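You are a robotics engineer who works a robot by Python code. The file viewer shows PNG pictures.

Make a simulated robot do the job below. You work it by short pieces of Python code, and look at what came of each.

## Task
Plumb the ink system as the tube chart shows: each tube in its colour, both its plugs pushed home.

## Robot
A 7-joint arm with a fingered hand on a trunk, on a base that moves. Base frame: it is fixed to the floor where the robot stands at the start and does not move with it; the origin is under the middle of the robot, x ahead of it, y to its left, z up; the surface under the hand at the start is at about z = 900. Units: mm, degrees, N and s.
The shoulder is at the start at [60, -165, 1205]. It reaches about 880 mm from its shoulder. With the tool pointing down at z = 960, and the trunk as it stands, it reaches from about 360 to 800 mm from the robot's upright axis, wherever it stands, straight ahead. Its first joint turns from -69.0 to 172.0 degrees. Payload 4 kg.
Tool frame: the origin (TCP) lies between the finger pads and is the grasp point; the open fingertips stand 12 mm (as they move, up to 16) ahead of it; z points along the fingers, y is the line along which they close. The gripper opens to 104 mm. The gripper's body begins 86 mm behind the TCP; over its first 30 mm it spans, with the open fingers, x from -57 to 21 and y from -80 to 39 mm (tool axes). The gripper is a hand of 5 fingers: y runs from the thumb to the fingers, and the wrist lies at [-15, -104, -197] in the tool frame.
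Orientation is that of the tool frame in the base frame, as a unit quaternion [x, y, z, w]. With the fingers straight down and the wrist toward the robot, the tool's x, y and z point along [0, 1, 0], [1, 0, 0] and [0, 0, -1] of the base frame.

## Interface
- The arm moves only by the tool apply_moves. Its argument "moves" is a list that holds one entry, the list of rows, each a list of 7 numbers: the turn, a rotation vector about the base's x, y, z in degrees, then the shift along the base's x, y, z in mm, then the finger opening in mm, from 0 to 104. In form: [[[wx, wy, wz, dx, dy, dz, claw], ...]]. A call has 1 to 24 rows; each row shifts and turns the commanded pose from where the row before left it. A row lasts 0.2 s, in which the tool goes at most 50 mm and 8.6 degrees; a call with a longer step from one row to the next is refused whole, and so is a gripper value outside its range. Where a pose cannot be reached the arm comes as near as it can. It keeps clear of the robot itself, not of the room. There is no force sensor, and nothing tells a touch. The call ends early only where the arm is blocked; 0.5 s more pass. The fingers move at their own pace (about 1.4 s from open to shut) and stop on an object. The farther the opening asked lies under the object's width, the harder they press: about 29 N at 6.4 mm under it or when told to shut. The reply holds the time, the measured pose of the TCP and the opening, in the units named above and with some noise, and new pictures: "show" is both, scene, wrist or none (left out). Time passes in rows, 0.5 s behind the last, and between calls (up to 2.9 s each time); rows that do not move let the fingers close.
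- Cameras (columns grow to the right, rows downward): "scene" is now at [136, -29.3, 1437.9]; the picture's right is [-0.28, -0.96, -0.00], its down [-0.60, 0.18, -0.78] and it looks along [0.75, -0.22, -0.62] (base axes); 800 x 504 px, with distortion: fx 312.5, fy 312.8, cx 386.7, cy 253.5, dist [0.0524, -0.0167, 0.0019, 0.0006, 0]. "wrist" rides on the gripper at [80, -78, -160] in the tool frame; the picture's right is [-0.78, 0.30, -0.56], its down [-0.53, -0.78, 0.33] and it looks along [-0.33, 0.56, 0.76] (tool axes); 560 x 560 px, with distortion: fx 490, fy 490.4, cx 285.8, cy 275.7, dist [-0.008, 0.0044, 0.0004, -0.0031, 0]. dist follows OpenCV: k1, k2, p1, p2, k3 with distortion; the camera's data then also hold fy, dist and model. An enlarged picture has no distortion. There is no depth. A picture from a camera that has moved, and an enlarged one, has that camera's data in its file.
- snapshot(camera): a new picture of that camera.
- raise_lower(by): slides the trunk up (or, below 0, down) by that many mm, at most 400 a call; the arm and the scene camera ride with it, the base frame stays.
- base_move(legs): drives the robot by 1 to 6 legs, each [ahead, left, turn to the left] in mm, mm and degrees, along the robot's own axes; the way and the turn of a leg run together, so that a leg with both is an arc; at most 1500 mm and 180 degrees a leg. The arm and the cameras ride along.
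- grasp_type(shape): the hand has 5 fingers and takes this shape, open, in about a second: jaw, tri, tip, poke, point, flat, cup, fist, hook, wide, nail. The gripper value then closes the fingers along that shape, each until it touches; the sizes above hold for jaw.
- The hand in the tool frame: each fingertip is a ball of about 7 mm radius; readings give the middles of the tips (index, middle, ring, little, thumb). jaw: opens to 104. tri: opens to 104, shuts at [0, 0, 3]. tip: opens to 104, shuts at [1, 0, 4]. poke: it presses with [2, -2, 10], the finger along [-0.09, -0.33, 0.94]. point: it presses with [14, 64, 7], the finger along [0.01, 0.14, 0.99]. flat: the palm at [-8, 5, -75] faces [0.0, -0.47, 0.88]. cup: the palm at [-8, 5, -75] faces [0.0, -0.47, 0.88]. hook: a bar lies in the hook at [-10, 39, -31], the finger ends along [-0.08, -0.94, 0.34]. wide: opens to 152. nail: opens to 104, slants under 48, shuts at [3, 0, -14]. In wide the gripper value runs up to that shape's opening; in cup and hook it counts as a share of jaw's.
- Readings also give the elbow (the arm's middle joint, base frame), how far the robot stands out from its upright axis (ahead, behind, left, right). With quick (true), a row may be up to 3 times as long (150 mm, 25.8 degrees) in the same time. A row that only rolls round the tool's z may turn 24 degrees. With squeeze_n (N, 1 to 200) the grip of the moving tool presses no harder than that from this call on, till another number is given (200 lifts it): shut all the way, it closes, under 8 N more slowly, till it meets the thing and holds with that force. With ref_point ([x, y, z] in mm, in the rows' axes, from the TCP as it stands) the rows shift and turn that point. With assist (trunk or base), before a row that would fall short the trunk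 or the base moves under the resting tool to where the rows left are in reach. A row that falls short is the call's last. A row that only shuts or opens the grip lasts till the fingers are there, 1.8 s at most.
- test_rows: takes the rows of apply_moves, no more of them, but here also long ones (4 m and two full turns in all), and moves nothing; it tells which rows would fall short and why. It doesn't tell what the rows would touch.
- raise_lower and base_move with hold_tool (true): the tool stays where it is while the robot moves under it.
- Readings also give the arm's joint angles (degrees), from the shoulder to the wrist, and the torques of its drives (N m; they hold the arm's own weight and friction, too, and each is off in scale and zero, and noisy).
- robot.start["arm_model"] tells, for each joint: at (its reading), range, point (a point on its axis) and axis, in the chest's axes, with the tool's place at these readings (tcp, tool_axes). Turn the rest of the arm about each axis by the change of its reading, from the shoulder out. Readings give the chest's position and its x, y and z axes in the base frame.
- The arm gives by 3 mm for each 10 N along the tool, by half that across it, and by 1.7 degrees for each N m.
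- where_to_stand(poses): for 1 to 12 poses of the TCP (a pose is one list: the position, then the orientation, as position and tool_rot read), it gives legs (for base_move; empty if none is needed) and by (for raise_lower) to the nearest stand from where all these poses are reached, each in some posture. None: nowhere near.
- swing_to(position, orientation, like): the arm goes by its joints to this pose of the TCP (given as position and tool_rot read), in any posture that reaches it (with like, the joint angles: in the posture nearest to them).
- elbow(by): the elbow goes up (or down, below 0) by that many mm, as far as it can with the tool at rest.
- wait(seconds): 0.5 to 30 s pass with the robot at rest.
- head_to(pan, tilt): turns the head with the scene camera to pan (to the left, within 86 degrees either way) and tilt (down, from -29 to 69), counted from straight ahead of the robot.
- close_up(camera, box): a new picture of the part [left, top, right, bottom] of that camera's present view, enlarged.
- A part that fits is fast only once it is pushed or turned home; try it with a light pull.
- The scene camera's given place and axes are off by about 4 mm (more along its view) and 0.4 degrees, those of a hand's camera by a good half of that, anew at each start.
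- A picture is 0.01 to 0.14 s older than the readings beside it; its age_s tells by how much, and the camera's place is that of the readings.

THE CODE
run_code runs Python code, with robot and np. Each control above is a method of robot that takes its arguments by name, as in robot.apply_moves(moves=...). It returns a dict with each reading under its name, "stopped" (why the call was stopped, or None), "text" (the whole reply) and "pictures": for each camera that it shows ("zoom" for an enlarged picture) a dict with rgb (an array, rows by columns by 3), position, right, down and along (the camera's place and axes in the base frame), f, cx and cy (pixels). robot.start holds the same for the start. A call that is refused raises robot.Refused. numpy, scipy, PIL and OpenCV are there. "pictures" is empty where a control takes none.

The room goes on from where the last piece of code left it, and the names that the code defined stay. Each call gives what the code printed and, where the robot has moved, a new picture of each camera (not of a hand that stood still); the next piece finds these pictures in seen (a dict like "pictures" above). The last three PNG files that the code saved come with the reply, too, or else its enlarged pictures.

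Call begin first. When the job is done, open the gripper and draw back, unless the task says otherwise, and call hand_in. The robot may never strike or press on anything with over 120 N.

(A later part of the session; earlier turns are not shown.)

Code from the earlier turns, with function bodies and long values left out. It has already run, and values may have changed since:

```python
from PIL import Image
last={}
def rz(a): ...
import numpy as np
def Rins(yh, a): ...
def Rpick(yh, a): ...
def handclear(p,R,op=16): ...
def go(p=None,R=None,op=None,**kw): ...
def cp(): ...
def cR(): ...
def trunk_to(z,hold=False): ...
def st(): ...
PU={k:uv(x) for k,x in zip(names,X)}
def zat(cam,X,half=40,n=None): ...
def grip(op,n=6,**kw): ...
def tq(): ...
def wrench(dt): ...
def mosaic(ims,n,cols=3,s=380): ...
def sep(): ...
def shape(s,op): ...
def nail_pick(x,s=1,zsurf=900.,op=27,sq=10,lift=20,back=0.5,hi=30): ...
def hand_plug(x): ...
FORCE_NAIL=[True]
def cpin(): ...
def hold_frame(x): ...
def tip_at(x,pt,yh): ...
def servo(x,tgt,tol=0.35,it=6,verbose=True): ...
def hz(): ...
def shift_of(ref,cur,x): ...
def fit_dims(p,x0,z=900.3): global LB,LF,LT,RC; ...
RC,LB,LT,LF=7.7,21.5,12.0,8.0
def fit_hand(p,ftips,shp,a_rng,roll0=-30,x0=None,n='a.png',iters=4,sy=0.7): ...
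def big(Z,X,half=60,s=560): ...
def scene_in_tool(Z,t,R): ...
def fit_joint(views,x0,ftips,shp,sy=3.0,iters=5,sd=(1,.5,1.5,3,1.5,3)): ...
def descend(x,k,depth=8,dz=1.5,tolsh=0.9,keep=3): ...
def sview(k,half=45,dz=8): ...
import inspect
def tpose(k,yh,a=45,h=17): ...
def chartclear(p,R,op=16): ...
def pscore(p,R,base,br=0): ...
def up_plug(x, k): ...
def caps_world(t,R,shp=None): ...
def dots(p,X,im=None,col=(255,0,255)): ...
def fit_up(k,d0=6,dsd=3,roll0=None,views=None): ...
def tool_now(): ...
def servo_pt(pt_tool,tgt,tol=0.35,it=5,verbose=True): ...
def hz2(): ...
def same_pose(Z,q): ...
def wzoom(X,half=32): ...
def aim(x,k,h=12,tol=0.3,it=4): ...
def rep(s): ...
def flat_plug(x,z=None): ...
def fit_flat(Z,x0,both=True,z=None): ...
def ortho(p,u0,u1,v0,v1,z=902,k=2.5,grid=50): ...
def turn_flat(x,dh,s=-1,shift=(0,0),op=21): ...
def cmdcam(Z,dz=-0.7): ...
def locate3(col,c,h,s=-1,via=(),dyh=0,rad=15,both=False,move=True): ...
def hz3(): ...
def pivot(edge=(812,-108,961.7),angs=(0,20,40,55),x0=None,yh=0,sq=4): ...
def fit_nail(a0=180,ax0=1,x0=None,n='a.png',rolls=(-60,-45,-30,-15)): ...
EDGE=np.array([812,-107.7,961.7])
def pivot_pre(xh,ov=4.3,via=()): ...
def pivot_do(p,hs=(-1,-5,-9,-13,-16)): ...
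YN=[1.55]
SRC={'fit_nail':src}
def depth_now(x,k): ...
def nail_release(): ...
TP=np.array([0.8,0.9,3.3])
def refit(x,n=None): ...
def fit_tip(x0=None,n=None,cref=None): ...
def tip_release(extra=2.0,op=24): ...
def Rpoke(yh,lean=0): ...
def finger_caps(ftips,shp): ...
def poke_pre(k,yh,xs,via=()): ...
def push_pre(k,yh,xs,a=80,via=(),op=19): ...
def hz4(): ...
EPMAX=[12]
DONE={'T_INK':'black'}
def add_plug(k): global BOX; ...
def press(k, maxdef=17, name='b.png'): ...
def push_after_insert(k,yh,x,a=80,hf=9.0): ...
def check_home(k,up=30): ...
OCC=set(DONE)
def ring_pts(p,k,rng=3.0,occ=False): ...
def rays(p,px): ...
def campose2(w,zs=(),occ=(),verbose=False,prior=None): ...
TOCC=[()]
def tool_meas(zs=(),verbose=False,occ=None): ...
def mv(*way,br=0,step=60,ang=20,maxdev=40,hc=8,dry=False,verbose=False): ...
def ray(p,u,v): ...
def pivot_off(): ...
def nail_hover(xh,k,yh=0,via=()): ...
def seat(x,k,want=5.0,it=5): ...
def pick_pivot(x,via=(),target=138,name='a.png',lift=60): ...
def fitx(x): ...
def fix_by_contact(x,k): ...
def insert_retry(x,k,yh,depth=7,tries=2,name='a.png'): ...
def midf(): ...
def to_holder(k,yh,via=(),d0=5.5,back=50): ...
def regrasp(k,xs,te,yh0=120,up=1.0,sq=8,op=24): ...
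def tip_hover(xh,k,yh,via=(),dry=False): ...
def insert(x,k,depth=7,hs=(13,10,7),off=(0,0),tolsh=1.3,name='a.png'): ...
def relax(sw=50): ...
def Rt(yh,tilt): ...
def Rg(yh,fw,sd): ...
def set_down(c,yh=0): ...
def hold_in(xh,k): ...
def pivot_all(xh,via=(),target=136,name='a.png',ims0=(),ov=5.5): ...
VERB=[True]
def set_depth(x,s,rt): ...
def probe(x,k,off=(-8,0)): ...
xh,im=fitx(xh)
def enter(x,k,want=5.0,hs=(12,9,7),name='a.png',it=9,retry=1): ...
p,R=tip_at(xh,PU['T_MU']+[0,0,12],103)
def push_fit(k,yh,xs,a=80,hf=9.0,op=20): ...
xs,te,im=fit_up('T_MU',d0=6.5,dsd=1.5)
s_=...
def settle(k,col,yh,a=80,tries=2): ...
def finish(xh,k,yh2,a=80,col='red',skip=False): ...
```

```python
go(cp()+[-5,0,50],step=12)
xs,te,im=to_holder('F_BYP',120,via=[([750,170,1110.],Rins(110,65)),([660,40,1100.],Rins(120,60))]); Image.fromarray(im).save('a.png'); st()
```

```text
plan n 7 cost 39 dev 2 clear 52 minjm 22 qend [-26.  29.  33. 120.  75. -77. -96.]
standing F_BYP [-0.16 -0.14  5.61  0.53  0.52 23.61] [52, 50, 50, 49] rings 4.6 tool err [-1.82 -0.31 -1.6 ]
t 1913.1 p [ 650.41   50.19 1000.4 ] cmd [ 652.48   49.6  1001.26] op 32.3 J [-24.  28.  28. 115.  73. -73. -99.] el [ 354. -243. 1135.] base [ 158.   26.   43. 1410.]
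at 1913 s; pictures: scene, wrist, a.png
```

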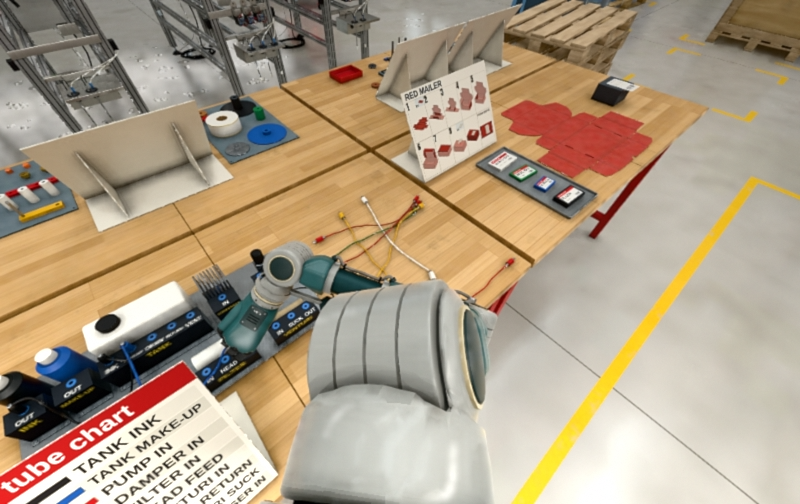

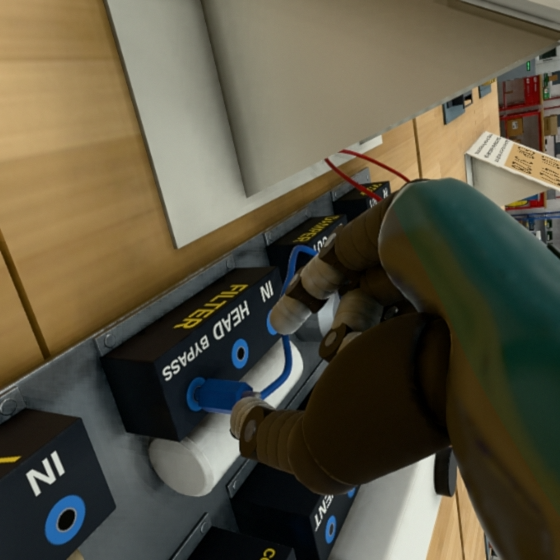

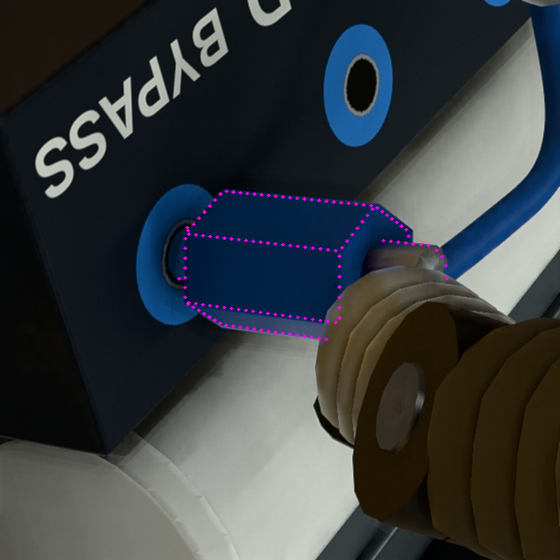

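```python
VERB[0]=True
xh,ims=regrasp('F_BYP',xs,te); mosaic(ims,'b.png')
xh,im=tip_hover(xh,'MU_OUT',103,via=[(*(cp()+[0,0,60]),125),(745,200,1070,115),(755,400,1055,113),(762,500,1040,113),(790,390,1050,105)]); Image.fromarray(im).save('a.png'); st()
```

```text
standing F_BYP [-0.06 -0.15  5.68 -0.01  0.59 20.63] [87, 87, 86, 84] rings 3.6 tool err [ 1.09 -0.49 -1.54]
 off [ 0.29 -0.14  0.  ]
 yh 126 b [ 1.   -0.96 -0.98] 4 sep 25.4 24.4 11.6
tip fit [ 1.53  0.93  4.48 61.2  -3.32 27.15] [(83, 61), (81, 61), (81, 61), (80, 61), (80, 61)] ax 1.4 sep 24.4
 out [ 0.08  0.18 14.34] [ 2.62 -1.96] 5.2
 score 30 clear 5.7
plan n 13 cost 79 dev 3 clear 21 minjm 35 qend [ 50.  43. -56.  71.  71. -37. -52.]
tip fit [ 1.48  0.91  4.07 57.66 -1.81 31.99] [(76, 58), (75, 59), (74, 59)] ax 1.0 sep 23.7
t 1945.4 p [ 815.88  347.42 1003.9 ] cmd [ 815.75  345.52 1003.64] op 12.8 J [ 47.  41. -58.  71.  64. -32. -50.] el [ 600.  -63. 1237.] base [ 159.   30.   43. 1410.]
at 1945 s; pictures: scene, wrist, b.png, a.png
```

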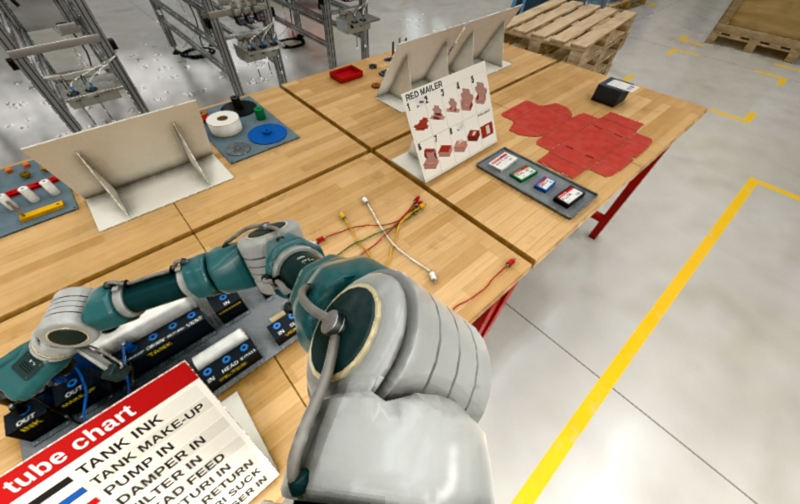

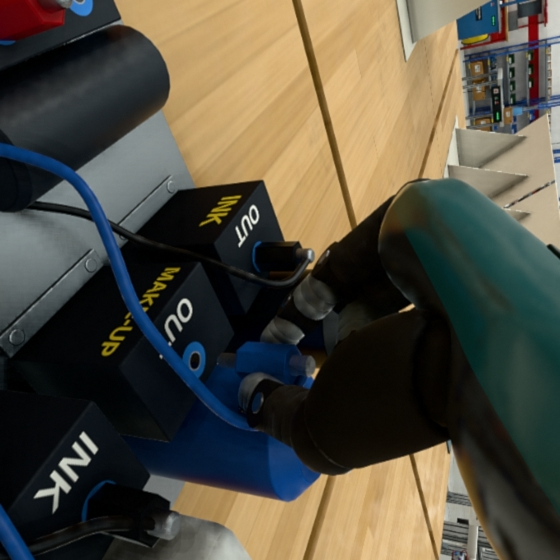

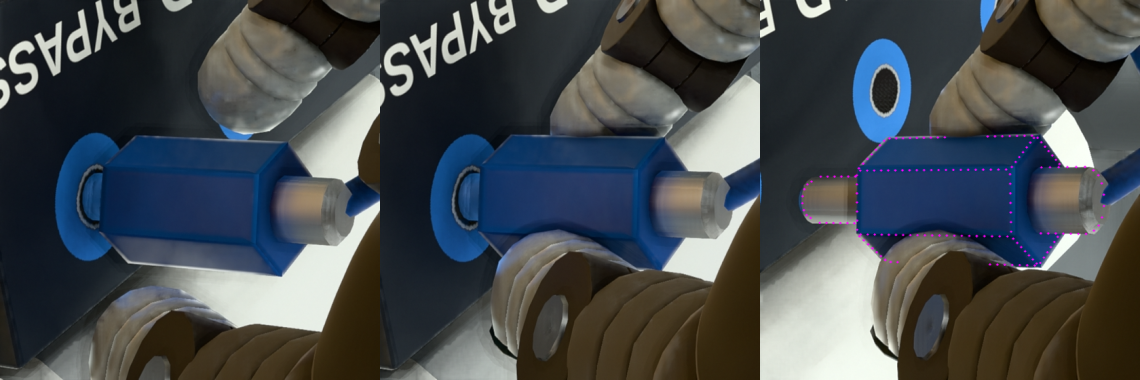

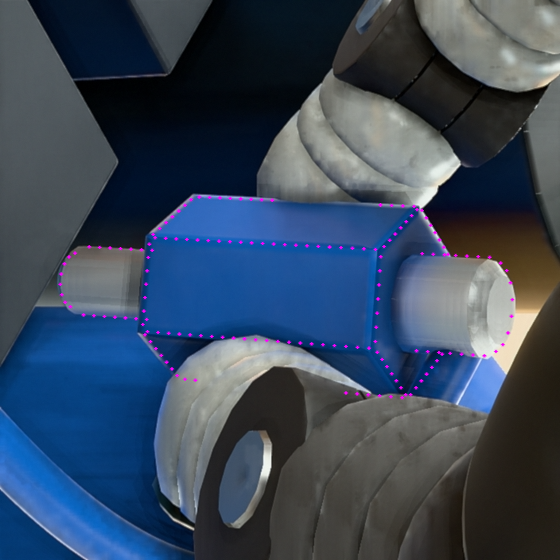

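```python
print(handclear(*tpose('MU_OUT',92,77,27),8).min())
finish(xh,'MU_OUT',92,a=77,col='blue')
```

```text
7.9488401641099244
 bias [-2.16 -1.13 -1.65] sd [0.35 0.77 0.1 ] n 2.2 tilt [0.02 0.19]
  h 4 [1.14 0.58 3.92] 1.8
  h 3 [0.23 0.35 2.98] 1.9
  tip [-1.15 -0.86 -0.46] depth 1.1 tilt [-3.5 -2.3] slip 0.7 defl 0.7 2.1
  tip [-0.87 -0.59 -0.56] depth 1.0 tilt [-1.5 -0.3] slip 1.0 defl 0.8 2.2
  tip [-1.08 -0.83 -1.24] depth 1.9 tilt [-0.5 -0.3] slip 1.2 defl 1.4 2.2
  tip [-1.55 -1.27 -1.78] depth 2.7 tilt [-0.2 -0.9] slip 1.3 defl 2.1 2.1
  tip [-1.87 -1.61 -2.57] depth 3.7 tilt [-0.  -1.6] slip 1.3 defl 2.8 2.2
  tip [-1.06 -1.01 -3.57] depth 4.3 tilt [3.1 0.2] slip 1.5 defl 2.9 2.2
  tip [-0.21 -0.05 -3.88] depth 4.1 tilt [4.1 2.2] slip 2.1 defl 3.3 2.2
  tip [-0.96 -1.15 -4.39] depth 5.0 tilt [-0.9 -1.5] slip 2.0 defl 3.5 2.1
standing MU_OUT [ 0.48 -0.16  5.77 -3.79  6.15 44.08] [56, 56, 55, 32] rings 2.2 tool err [-1.34 -1.18 -1.89]
 bias [-1.01 -1.17 -1.36] 3
 press sep 12.0 0.0 [[0.8, 8.5, 5.2], [0.2, -3.5, 1.4]]
 not on the ferrule
home False
standing MU_OUT [ 0.18  0.1   7.06  3.6   0.23 43.11] [54, 50, 48, 48] rings 1.8 tool err [ 0.25 -0.63 -0.96]
at 1975 s; pictures: scene, wrist, a.png, b.png, c.png
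```

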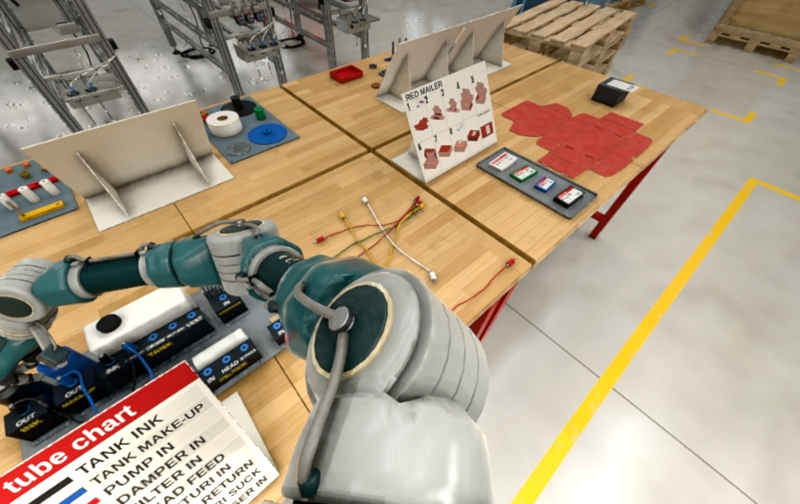

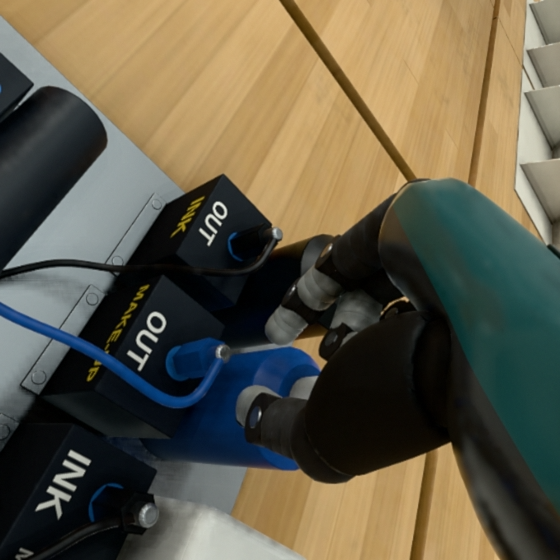

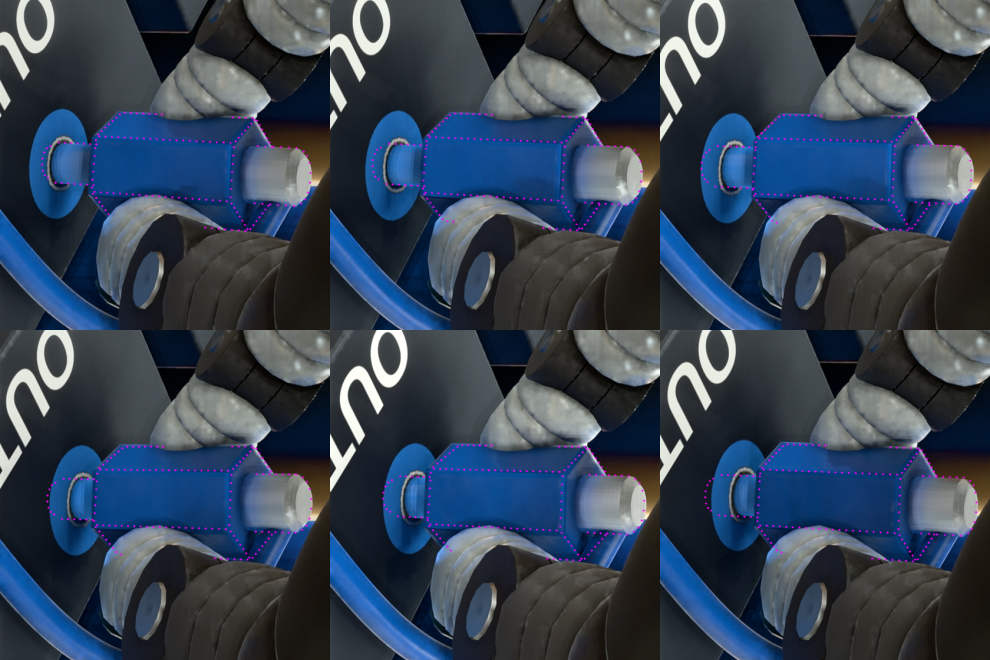

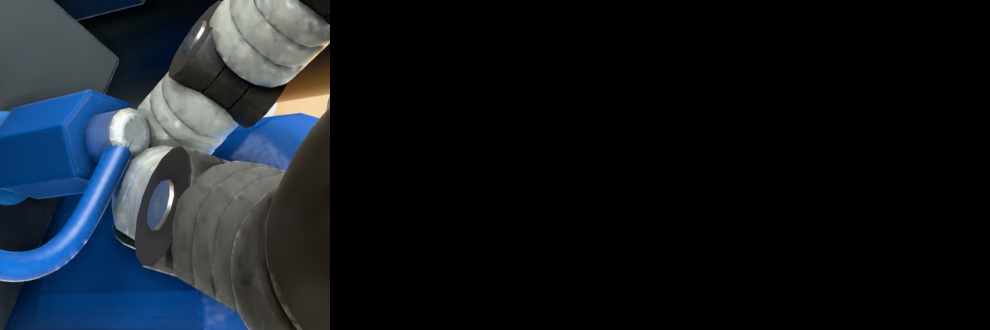

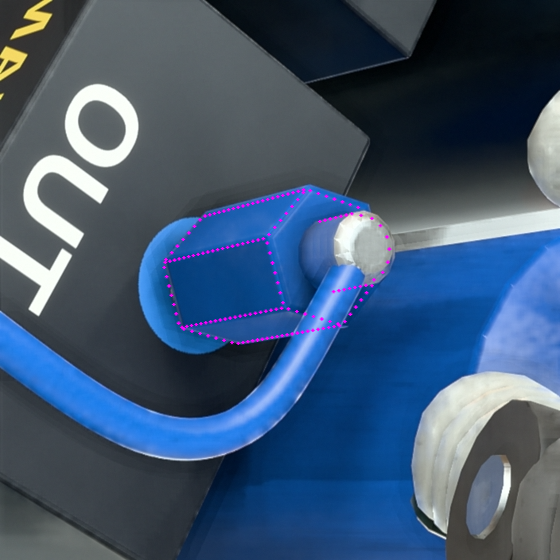

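```python
def push_fit(k,yh,xs,a=80,hf=9.0,op=20):
    R=Rins(yh,a); TOCC[0]=(k,); c,d,n_=up_plug(xs,k); f=c-d*(LB/2+hf); f[:2]=0.5*(f+PU[k])[:2]; B=[]; grip(op,3)
    for h in (20,12,5):
        go(f+[0,0,h]-R@TP-(np.mean(B,0) if B else 0),R,step=7); t,Rm,n,q=tool_meas([zat('wrist',PU[k],25)])
        if n>=0.5: B.append(t+Rm@TP-(cp()+R@TP))
    b=np.mean(B,0) if B else np.array([0,0,-1.]); print(' bias',b,len(B)); go(f-R@TP-b,step=3); grip(14,4)
    for i in range(2):
        xs,te,im=fit_up(k,d0=5.9,dsd=0.4,dprior=0.3,roll0=xs[5]); c,d,n_=up_plug(xs,k); f=c-d*(LB/2+hf); e=f-(cp()+te+R@TP); xd=rz(yh+90)@[1,0,0]; ex=e@xd; ey=e@(rz(yh)@[1,0,0]); print('  ferrule x %.1f y %.1f'%(ex,ey))
        if abs(ex)<1.0: break
        go(cp()+xd*np.clip(0.85*ex,-3,3))
    return press(k)
settle('MU_OUT','blue',92,77,tries=1)
```

```text
standing MU_OUT [ 0.01 -0.08  6.17  4.33  0.9  43.37] [54, 50, 49, 48] rings 1.8 tool err [ 0.22 -0.66 -0.89]
 bias [-0.68 -1.16 -1.9 ] 3
standing MU_OUT [ 0.11  0.19  5.81  3.46 -0.35 42.21] [54, 53, 53, 50] rings 2.5 tool err [-0.09 -1.56 -1.68]
  ferrule x 1.3 y 1.2
standing MU_OUT [-0.04  0.1   5.97  1.57 -0.91 42.26] [53, 52, 52, 51] rings 2.4 tool err [-0.46 -1.49 -1.48]
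  ferrule x -1.2 y 1.3
 press sep 16.6 4.3 [[1.3, 8.8, 4.7], [-0.4, -7.8, 3.3]]
   -3 [-1.4  0.2 15.6] 2.3 defl 2.0 F 2.8 14.6
   -6 [-1.2  1.5 14.9] 2.2 defl 4.3 F 4.8 14.6
   -9 [-0.8  2.1 14.4] 2.2 defl 6.8 F 8.2 16.1
   -12 [-0.6  3.  13.7] 2.1 defl 9.1 F 11.4 16.1
   -14 [-0.1  3.5 13.4] 2.1 defl 10.8 F 9.7 15.7
   -16 [ 0.   3.1 13. ] 2.1 defl 12.4 F 11.3 15.7
   -18 [-0.2  3.2 12.9] 2.1 defl 14.2 F 16.3 15.7
   -20 [-0.3  3.4 12.7] 2.1 defl 16.0 F 16.0 15.7
   -22 [-0.1  3.8 12.1] 2.1 defl 17.5 F 21.4 15.7
   -24 [-0.4  3.9 12.2] 2.0 defl 19.5 F 20.6 16.3
home False
standing MU_OUT [ 0.23 -0.09  6.69  0.95 -1.18 42.92] [58, 58, 57, 49] rings 2.1 tool err [-0.79 -0.13 -2.74]
at 1996 s; pictures: scene, wrist, b.png, c.png
```

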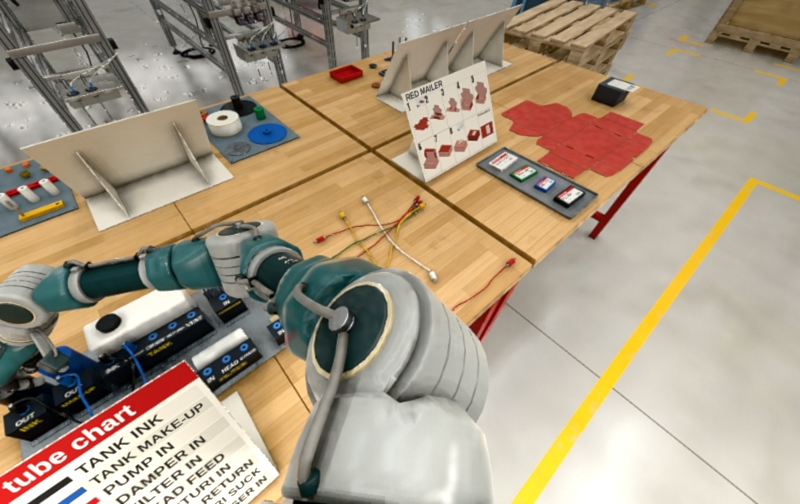

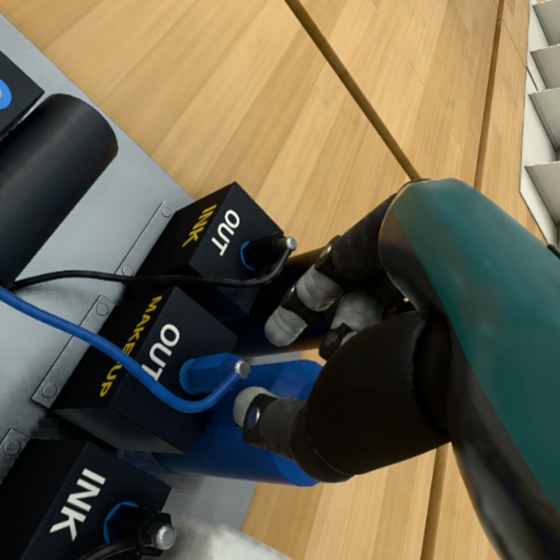

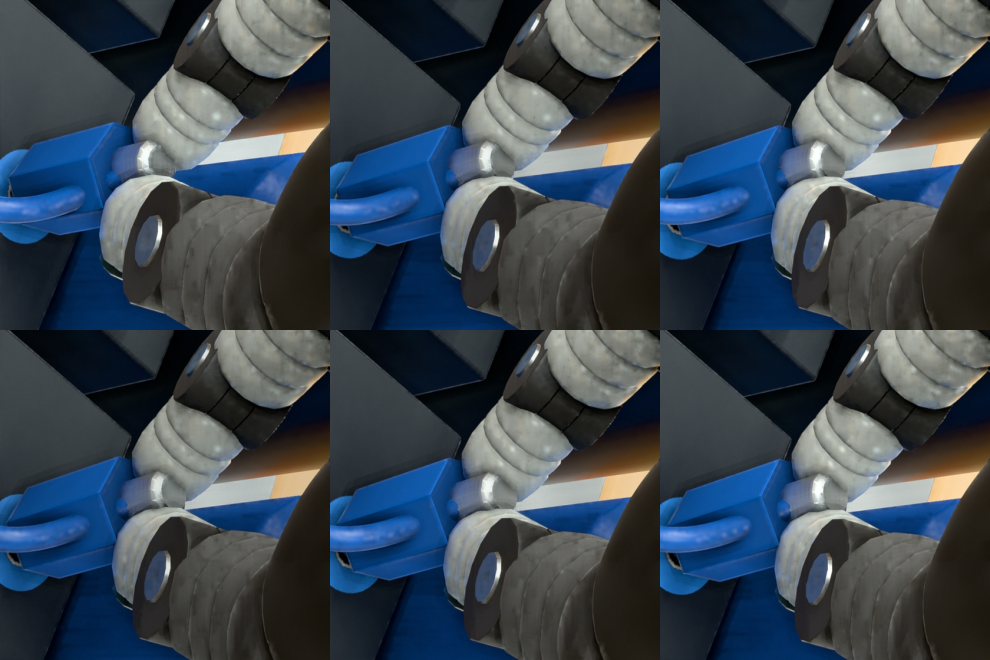

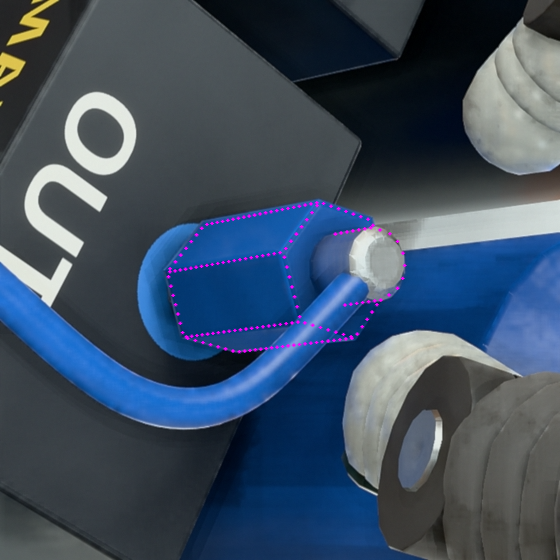

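```python
def press(k,maxdef=18,name='b.png'):
    grip(0,7,squeeze_n=5)
    if sep()>21.3: go(cp()+[0,0,2.5]); grip(0,4)
    grip(0,3,squeeze_n=8); s0=sep(); ims=[hz4()['rgb']]; p0=cp(); t0=tq(); home=False; EPMAX[0]=24; hist=[]; lat=np.zeros(3); TOCC[0]=(k,)
    print(' press sep',round(s0,1),last['opening'])
    try:
        if not 13.0<s0<21.5: print(' not on the ferrule'); return False
        for h in (-3,-5.5,-8,-10,-12,-14,-16,-18,-20,-22,-24):
            go(p0+lat+[0,0,h],step=1); Zm=hz4(); t,Rm,n,q=tool_meas([Zm]); e=t+Rm@TP-PU[k]-[0,0,LB]; df=(t-cp())[2]; hist.append((e[2],df))
            print('  ',h,e.round(1),n,'defl %.1f'%df,'F %.1f'%wrench(tq()-t0)[2],round(sep(),1)); ims.append(Zm['rgb'])
            if sep()>22.5 or sep()<11.5 or e[2]<4.5: break
            snapped=len(hist)>1 and e[2]<9.9 and max([z for z,f in hist if f>4]+[0])-e[2]>2.3
            if snapped and df>10.5 and hist[-2][0]-e[2]<1.0: home=True; break
            if df>maxdef and not snapped: break
            if not snapped and n>0.4 and np.linalg.norm(e[:2])>0.7: lat[:2]-=np.clip(0.6*e[:2],-1.2,1.2); lat[:2]=np.clip(lat[:2],-6,6)
        go(p0+0.4*lat+[0,0,max(h+df-1,h)],step=3)
    finally:
        EPMAX[0]=12
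        if name: mosaic(ims[:1]+ims[1:][-5:],name,s=330)
    return home
settle('MU_OUT','blue',92,79,tries=1)
```

```text
standing MU_OUT [-0.05 -0.24  5.95  1.73 -0.54 42.45] [58, 58, 57, 57] rings 2.1 tool err [-0.79 -0.13 -2.75]
 bias [-0.76  0.02 -3.24] 3
standing MU_OUT [-0.23 -0.23  5.95  1.13 -0.66 42.14] [57, 56, 56, 56] rings 2.2 tool err [-0.88 -0.42 -3.22]
  ferrule x 0.2 y 0.6
 press sep 17.9 0.1
   -3 [-0.4  0.3 15.2] 2.2 defl -0.0 F 1.3 18.1
   -5.5 [-1.3  0.9 14.9] 2.3 defl 2.1 F 6.2 18.4
   -8 [-0.3  0.6 14.4] 2.2 defl 4.1 F 6.6 18.4
   -10 [ 0.7  0.3 13.6] 2.2 defl 5.3 F 7.0 18.4
   -12 [ 0.9  0.2 10. ] 2.3 defl 3.7 F 7.2 18.4
   -14 [-0.3  0.2  9.4] 2.4 defl 5.1 F 8.2 17.4
   -16 [-0.4  0.5  9.2] 2.4 defl 6.9 F 12.4 17.4
   -18 [-0.1  0.9  8.8] 2.3 defl 8.5 F 13.8 17.4
   -20 [-0.1  0.9  8.8] 2.3 defl 10.5 F 14.9 17.4
home True
standing MU_OUT [-0.01 -0.16 11.19  0.64  0.84 42.01] [57, 57, 56, 54] rings 2.2 tool err [-0.61 -1.27 -2.55]
DONE MU_OUT
at 2015 s; pictures: scene, wrist, b.png, c.png
```

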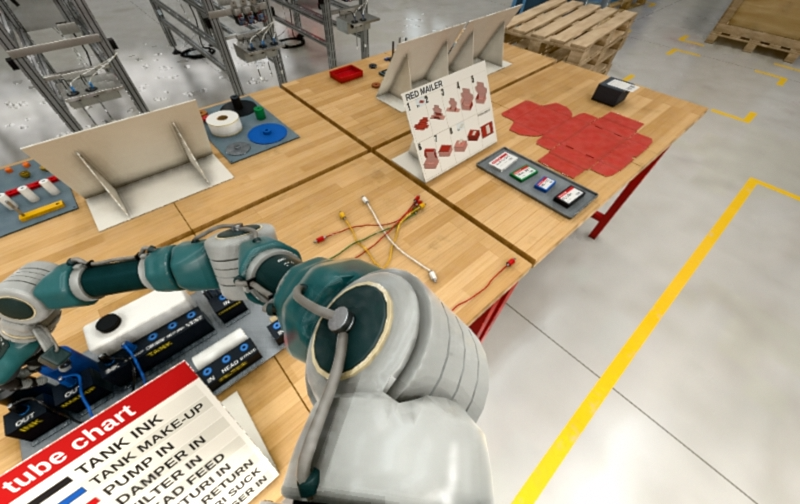

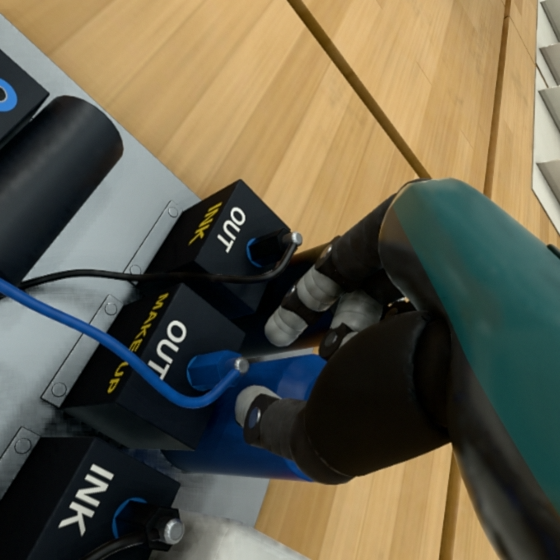

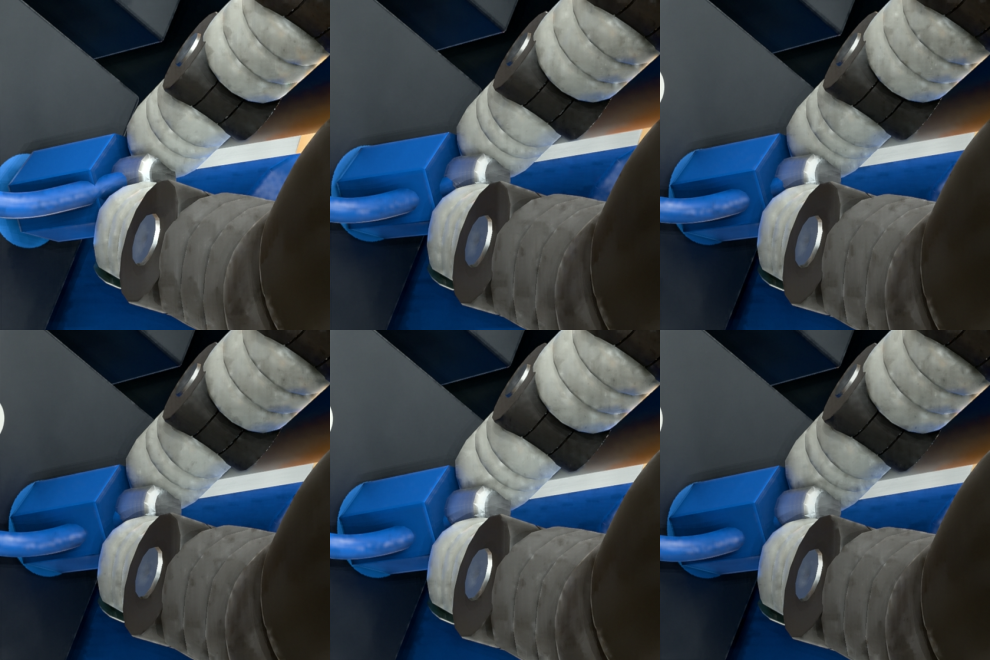

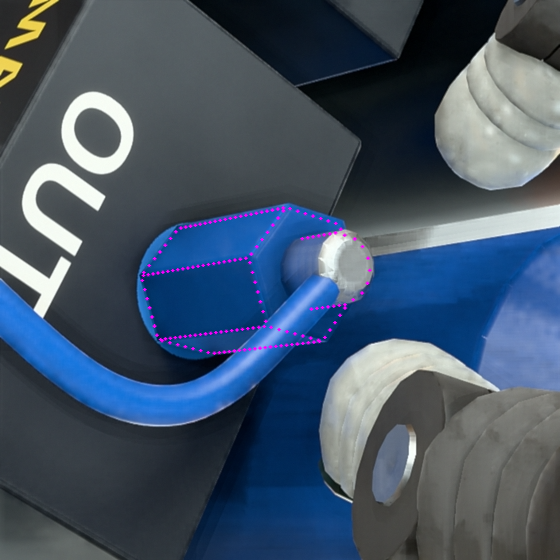

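```python
go(cp()+[-5,0,50],step=12); mv(([760,150,1110.],Rins(100,70)),([720,-50,1100.],Rpick(60,0))); relax(50)
shape('nail',25); FORCE_NAIL[0]=True; YN[0]=0.2; VERB[0]=True
mv(([620,-330,1110.],Rpick(10,0)),([500,-500,1110.],Rpick(0,0))); trunk_to(1300); st()
x,im=locate3('red',[448,-628],-90,both=True); Image.fromarray(im).save('a.png'); st()
```

```text
plan n 8 cost 52 dev 4 clear 49 minjm 31 qend [-26.  42.  45. 113.  71. -80. -28.]
relax 50.0 -> 50.0 [-26.  43.  45. 114.  71. -80. -27.]
plan n 9 cost 23 dev 2 clear 151 minjm 23 qend [-42.  15. 111.  93.  67. -92. -44.]
t 2041.3 p [ 500.16 -500.12 1001.4 ] cmd [ 500.16 -500.12 1001.4 ] op 25.5 J [-42.  15. 112.  94.  67. -92. -44.] el [ 220. -279. 1065.] base [ 155.   25.   43. 1301.] 
plan n 3 cost 41 dev 6 clear 87 minjm 16 qend [-50.  34. 131.  45.  56. -91. -74.]
flat [ 449.58 -627.26  -89.97] [103, 79]
flat [ 450.09 -626.24  -89.71] [102]
flat [ 449.7  -626.26  -90.07] [105]
t 2046.9 p [ 453.05 -648.01  947.4 ] cmd [ 454.   -648.    948.92] op 25.5 J [-50.  33. 128.  43.  59. -88. -77.] el [ 291. -341. 1131.] base [ 155.   23.   43. 1300.]
at 2047 s; pictures: scene, wrist, a.png
```

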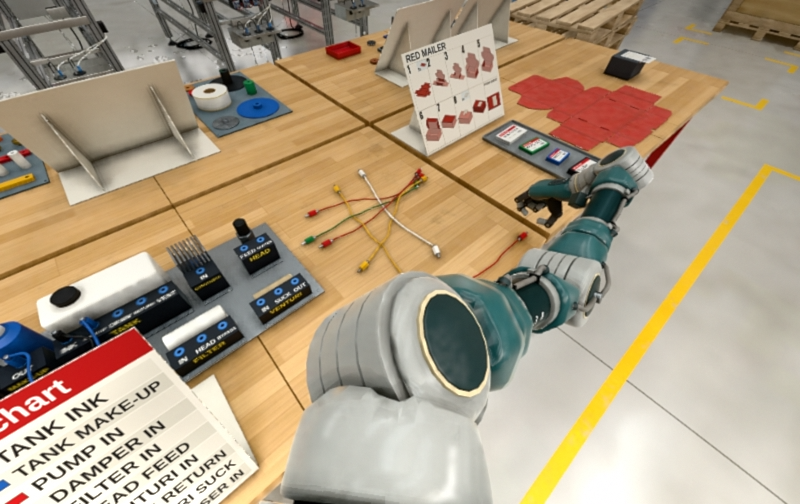

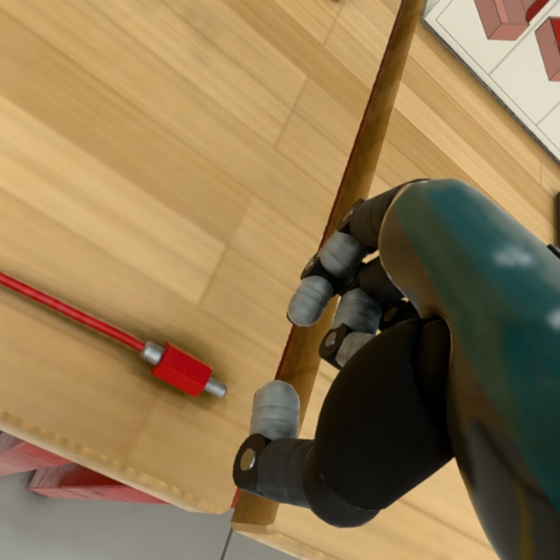

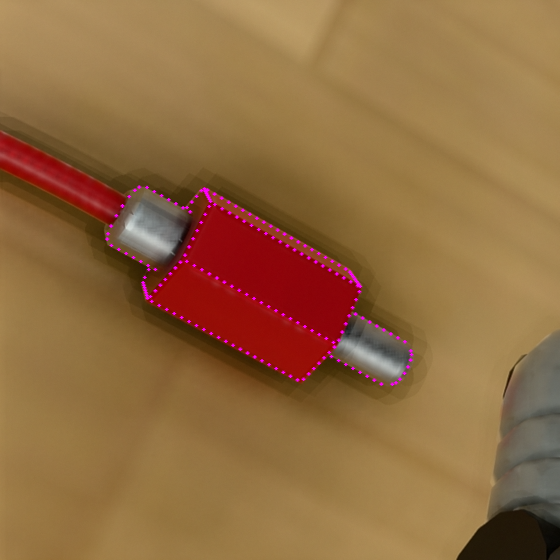

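```python
import inspect
print(x)
r=robot.snapshot(camera='wrist'); r2=robot.snapshot(camera='scene')
from PIL import Image
Image.fromarray(r['pictures']['wrist']['rgb']).save('w.png'); Image.fromarray(r2['pictures']['scene']['rgb']).save('s.png')
```

```text
[ 449.79 -626.59  -89.92]
at 2047 s; pictures: w.png, s.png
```

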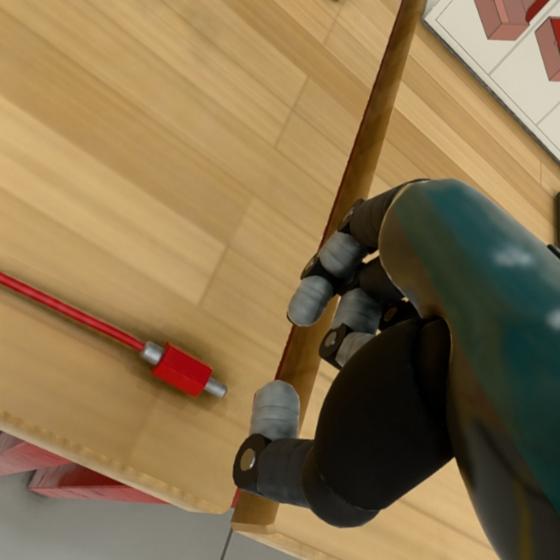

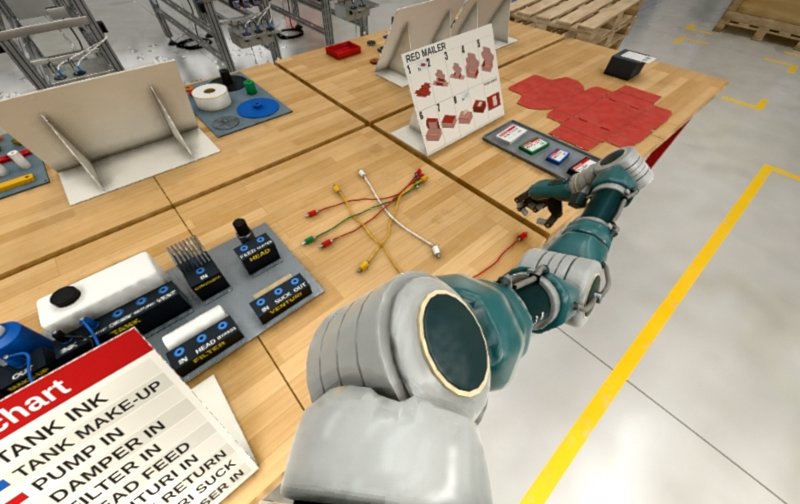

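```python
ok=nail_pick(x,s=-1,back=0.5,lift=60,sq=5,op=25); print(ok)
xh,im0=fit_nail(n='a.png'); print(xh,(hand_plug(xh)[0]-midf())@hand_plug(xh)[1]); print(EDGE)
```

```text
nail F 7.6 sep 26.0 -> 26.0 [[3.9, 12.1, -13.9], [2.6, -13.9, -15.1]]
True
nail fit [  2.8    0.18 -12.33 182.6    2.48 -54.5 ] [(81, 183), (80, 183), (78, 182), (78, 184), (78, 182), (78, 182)] lat -2.0 ax -0.1 sep 26.0
[  2.8    0.18 -12.33 182.6    2.48 -54.5 ] -0.08897589242437147
[ 812.  -107.7  961.7]
at 2056 s; pictures: scene, wrist, a.png
```

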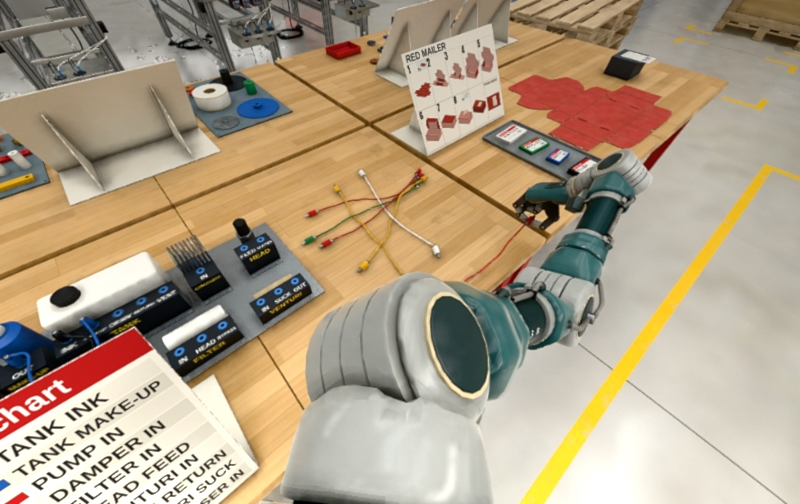

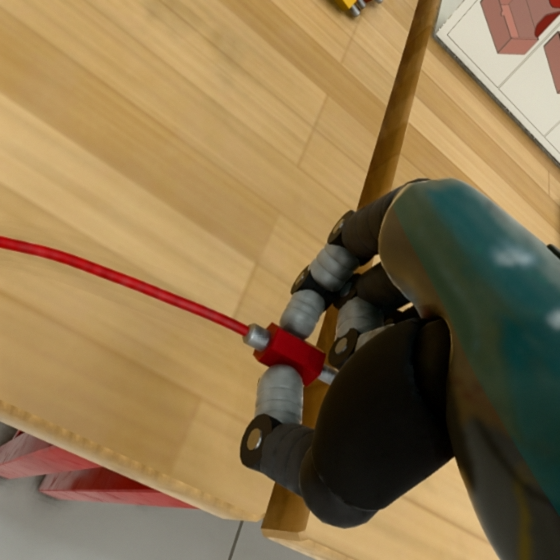

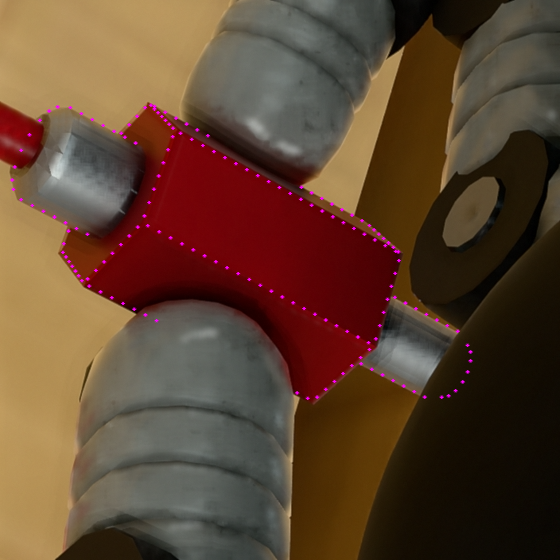

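```python
trunk_to(1410); print(cp())
R=Rpick(0,0)
mv(([600,-480,1100.],R),([715,-330,1100.],R),([770,-200,1070.],R),verbose=True)
xh,im=fit_nail(x0=xh,n='a.png')
```

```text
[ 450.27 -629.41 1060.  ]
[ 488. -592. 1070.] [-42.  26. 120.  66.  59. -91. -63.] 257 24 172.0
[ 525. -555. 1080.] [-40.  24. 112.  76.  62. -89. -53.] 250 26 178.0
[ 563. -517. 1090.] [-41.  23. 105.  84.  63. -86. -43.] 251 25 188.0
[ 600. -480. 1100.] [-42.  23.  98.  91.  64. -82. -33.] 255 24 198.0
[ 629. -442. 1100.] [-40.  24.  94.  96.  61. -82. -27.] 244 26 208.0
[ 658. -405. 1100.] [-38.  25.  88. 100.  57. -81. -20.] 233 28 208.0
[ 686. -368. 1100.] [-36.  27.  83. 103.  53. -81. -14.] 222 30 208.0
[ 715. -330. 1100.] [-33.  29.  77. 105.  49. -80.  -7.] 214 33 208.0
[ 733. -287. 1090.] [-30.  30.  70. 107.  44. -80.  -1.] 203 35 199.0
[ 752. -243. 1080.] [-27.  31.  62. 109.  39. -79.   5.] 194 35 185.0
[ 770. -200. 1070.] [-23.  32.  54. 109.  34. -78.  11.] 187 35 141.0
plan n 11 cost 39 dev 3 clear 141 minjm 24 qend [-23.  32.  54. 109.  34. -78.  11.]
nail fit [  1.99   0.2  -10.91 186.06   2.7  -44.87] [(74, 186), (74, 186), (70, 184), (65, 187)] lat -3.5 ax 0.4 sep 24.5
at 2073 s; pictures: scene, wrist, a.png
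```

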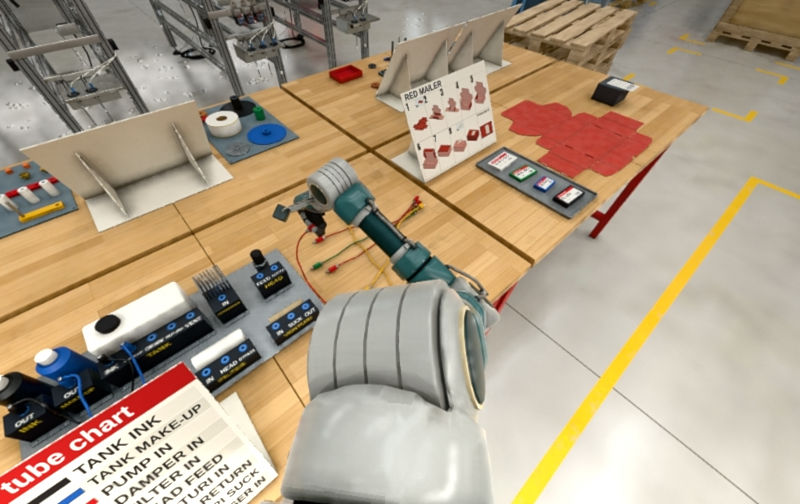

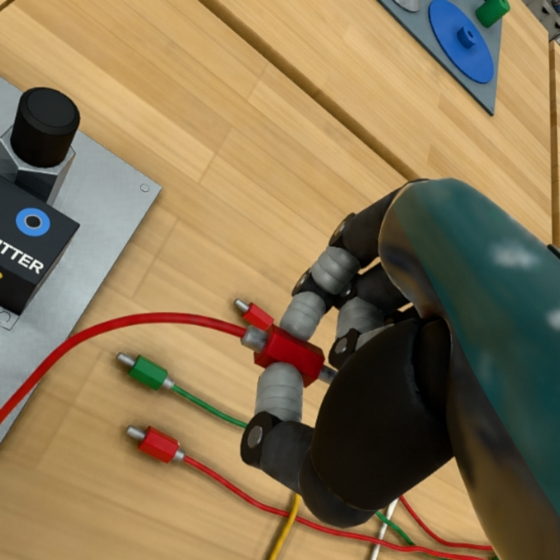

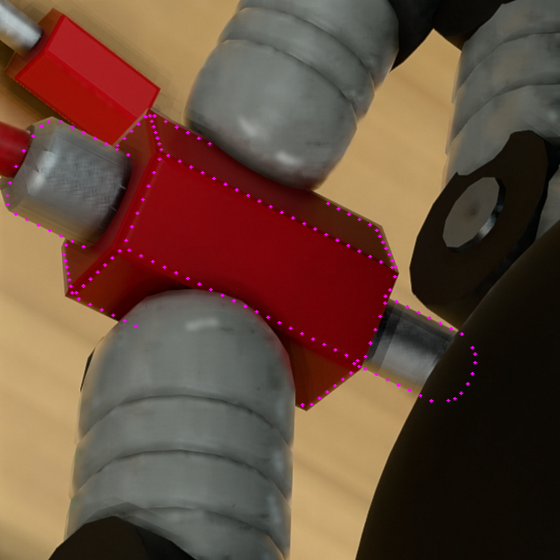

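```python
xh=pivot_all(xh,target=136); print(xh,sep())
```

```text
plan n 2 cost 8 dev 1 clear 36 minjm 39 qend [-14.  33.  36.  98.  24. -68.  19.]
nail fit [  2.03   0.16 -10.28 187.21   0.4  -41.37] [(67, 187), (67, 188), (67, 187), (66, 184), (66, 187), (58, 183)] lat -4.1 ax 0.3 sep 25.4
 bias [-0.64  1.42 -0.49] 3 L 18.7 D 13.2 h0 5.7
nail fit [  1.55   0.16 -11.25 150.87   1.93 -39.26] [(58, 151), (58, 151), (58, 151), (58, 151), (55, 151), (40, 154)] lat -2.1 ax 2.6 sep 24.6
nail fit [  1.17   0.29 -11.11 141.1    2.52 -36.18] [(51, 141), (50, 141), (48, 141), (36, 143), (34, 140), (28, 140)] lat -1.5 ax 3.3 sep 24.6
nail fit [  1.22   0.35 -11.45 131.25   2.71 -34.51] [(40, 131), (39, 131), (37, 132), (35, 133), (33, 130), (30, 131)] lat -0.7 ax 3.2 sep 24.6
nail fit [  1.69   0.13 -10.51 138.97   0.26 -32.7 ] [(53, 139), (52, 139), (51, 138), (48, 138), (36, 140), (33, 131)] lat -2.1 ax 3.3 sep 25.7
[  1.69   0.13 -10.51 138.97   0.26 -32.7 ] 25.7
at 2088 s; pictures: scene, wrist, a.png
```

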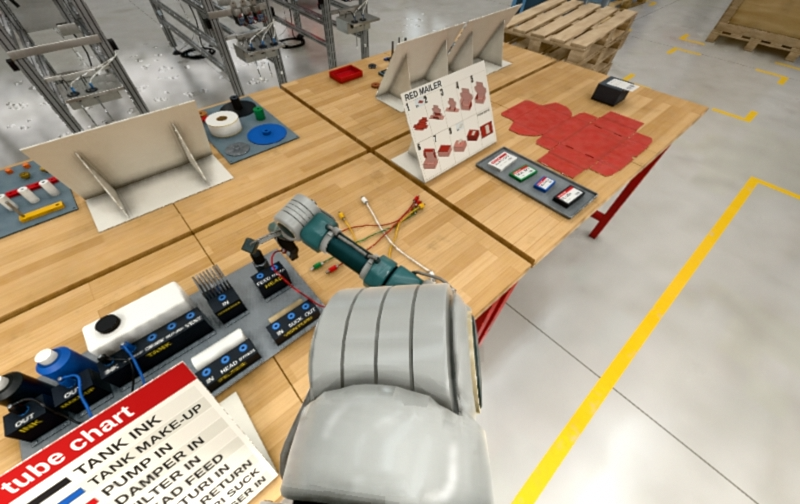

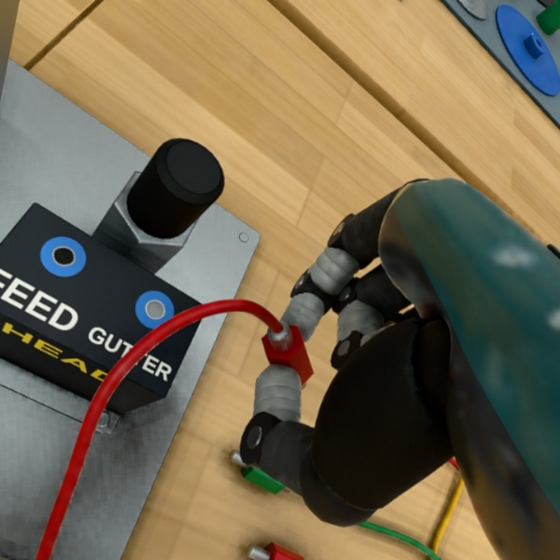

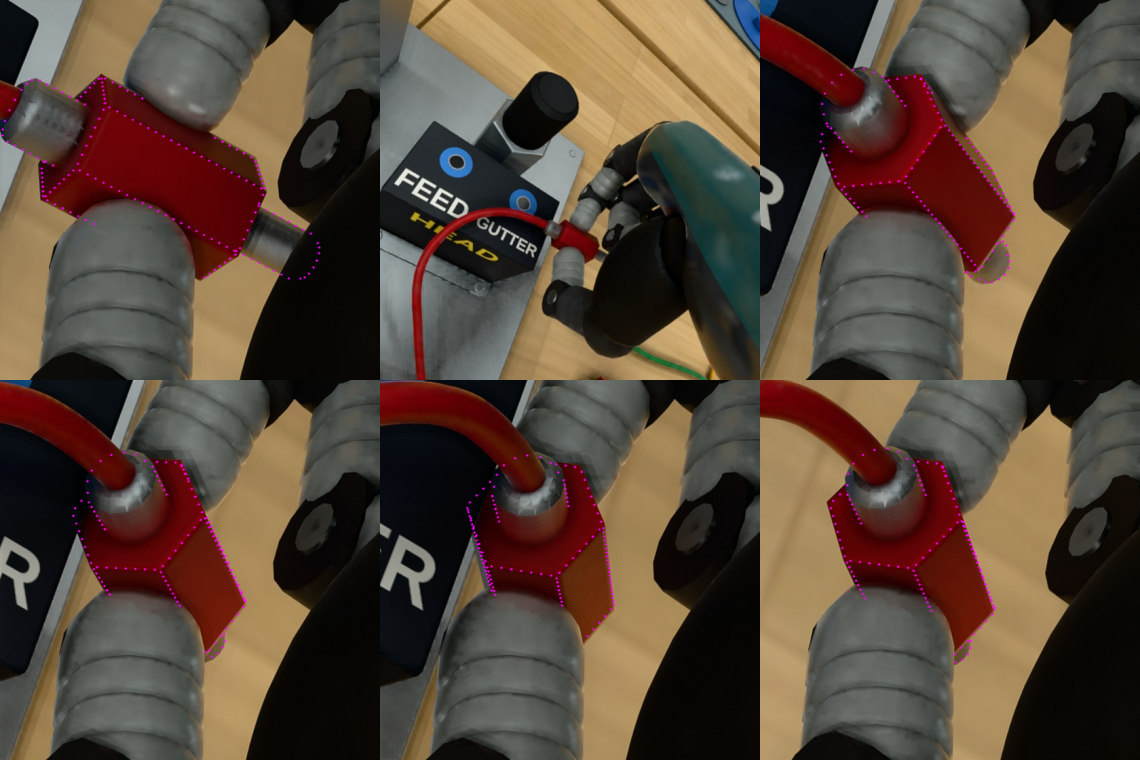

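```python
xh,im=nail_hover(xh,'F_BYP',via=[([750,-80,1030.],Rpick(0,0))]); Image.fromarray(im).save('a.png')
```

```text
score 30 clear 4.0
plan n 6 cost 24 dev 3 clear 35 minjm 27 qend [-27.  16.  27. 112.  52. -39.  30.]
nail fit [  2.02   0.1  -10.71 138.93  -0.67 -32.59] [(56, 139), (55, 139), (53, 139), (48, 139)] lat -2.2 ax 2.9 sep 25.7
at 2096 s; pictures: scene, wrist, a.png
```

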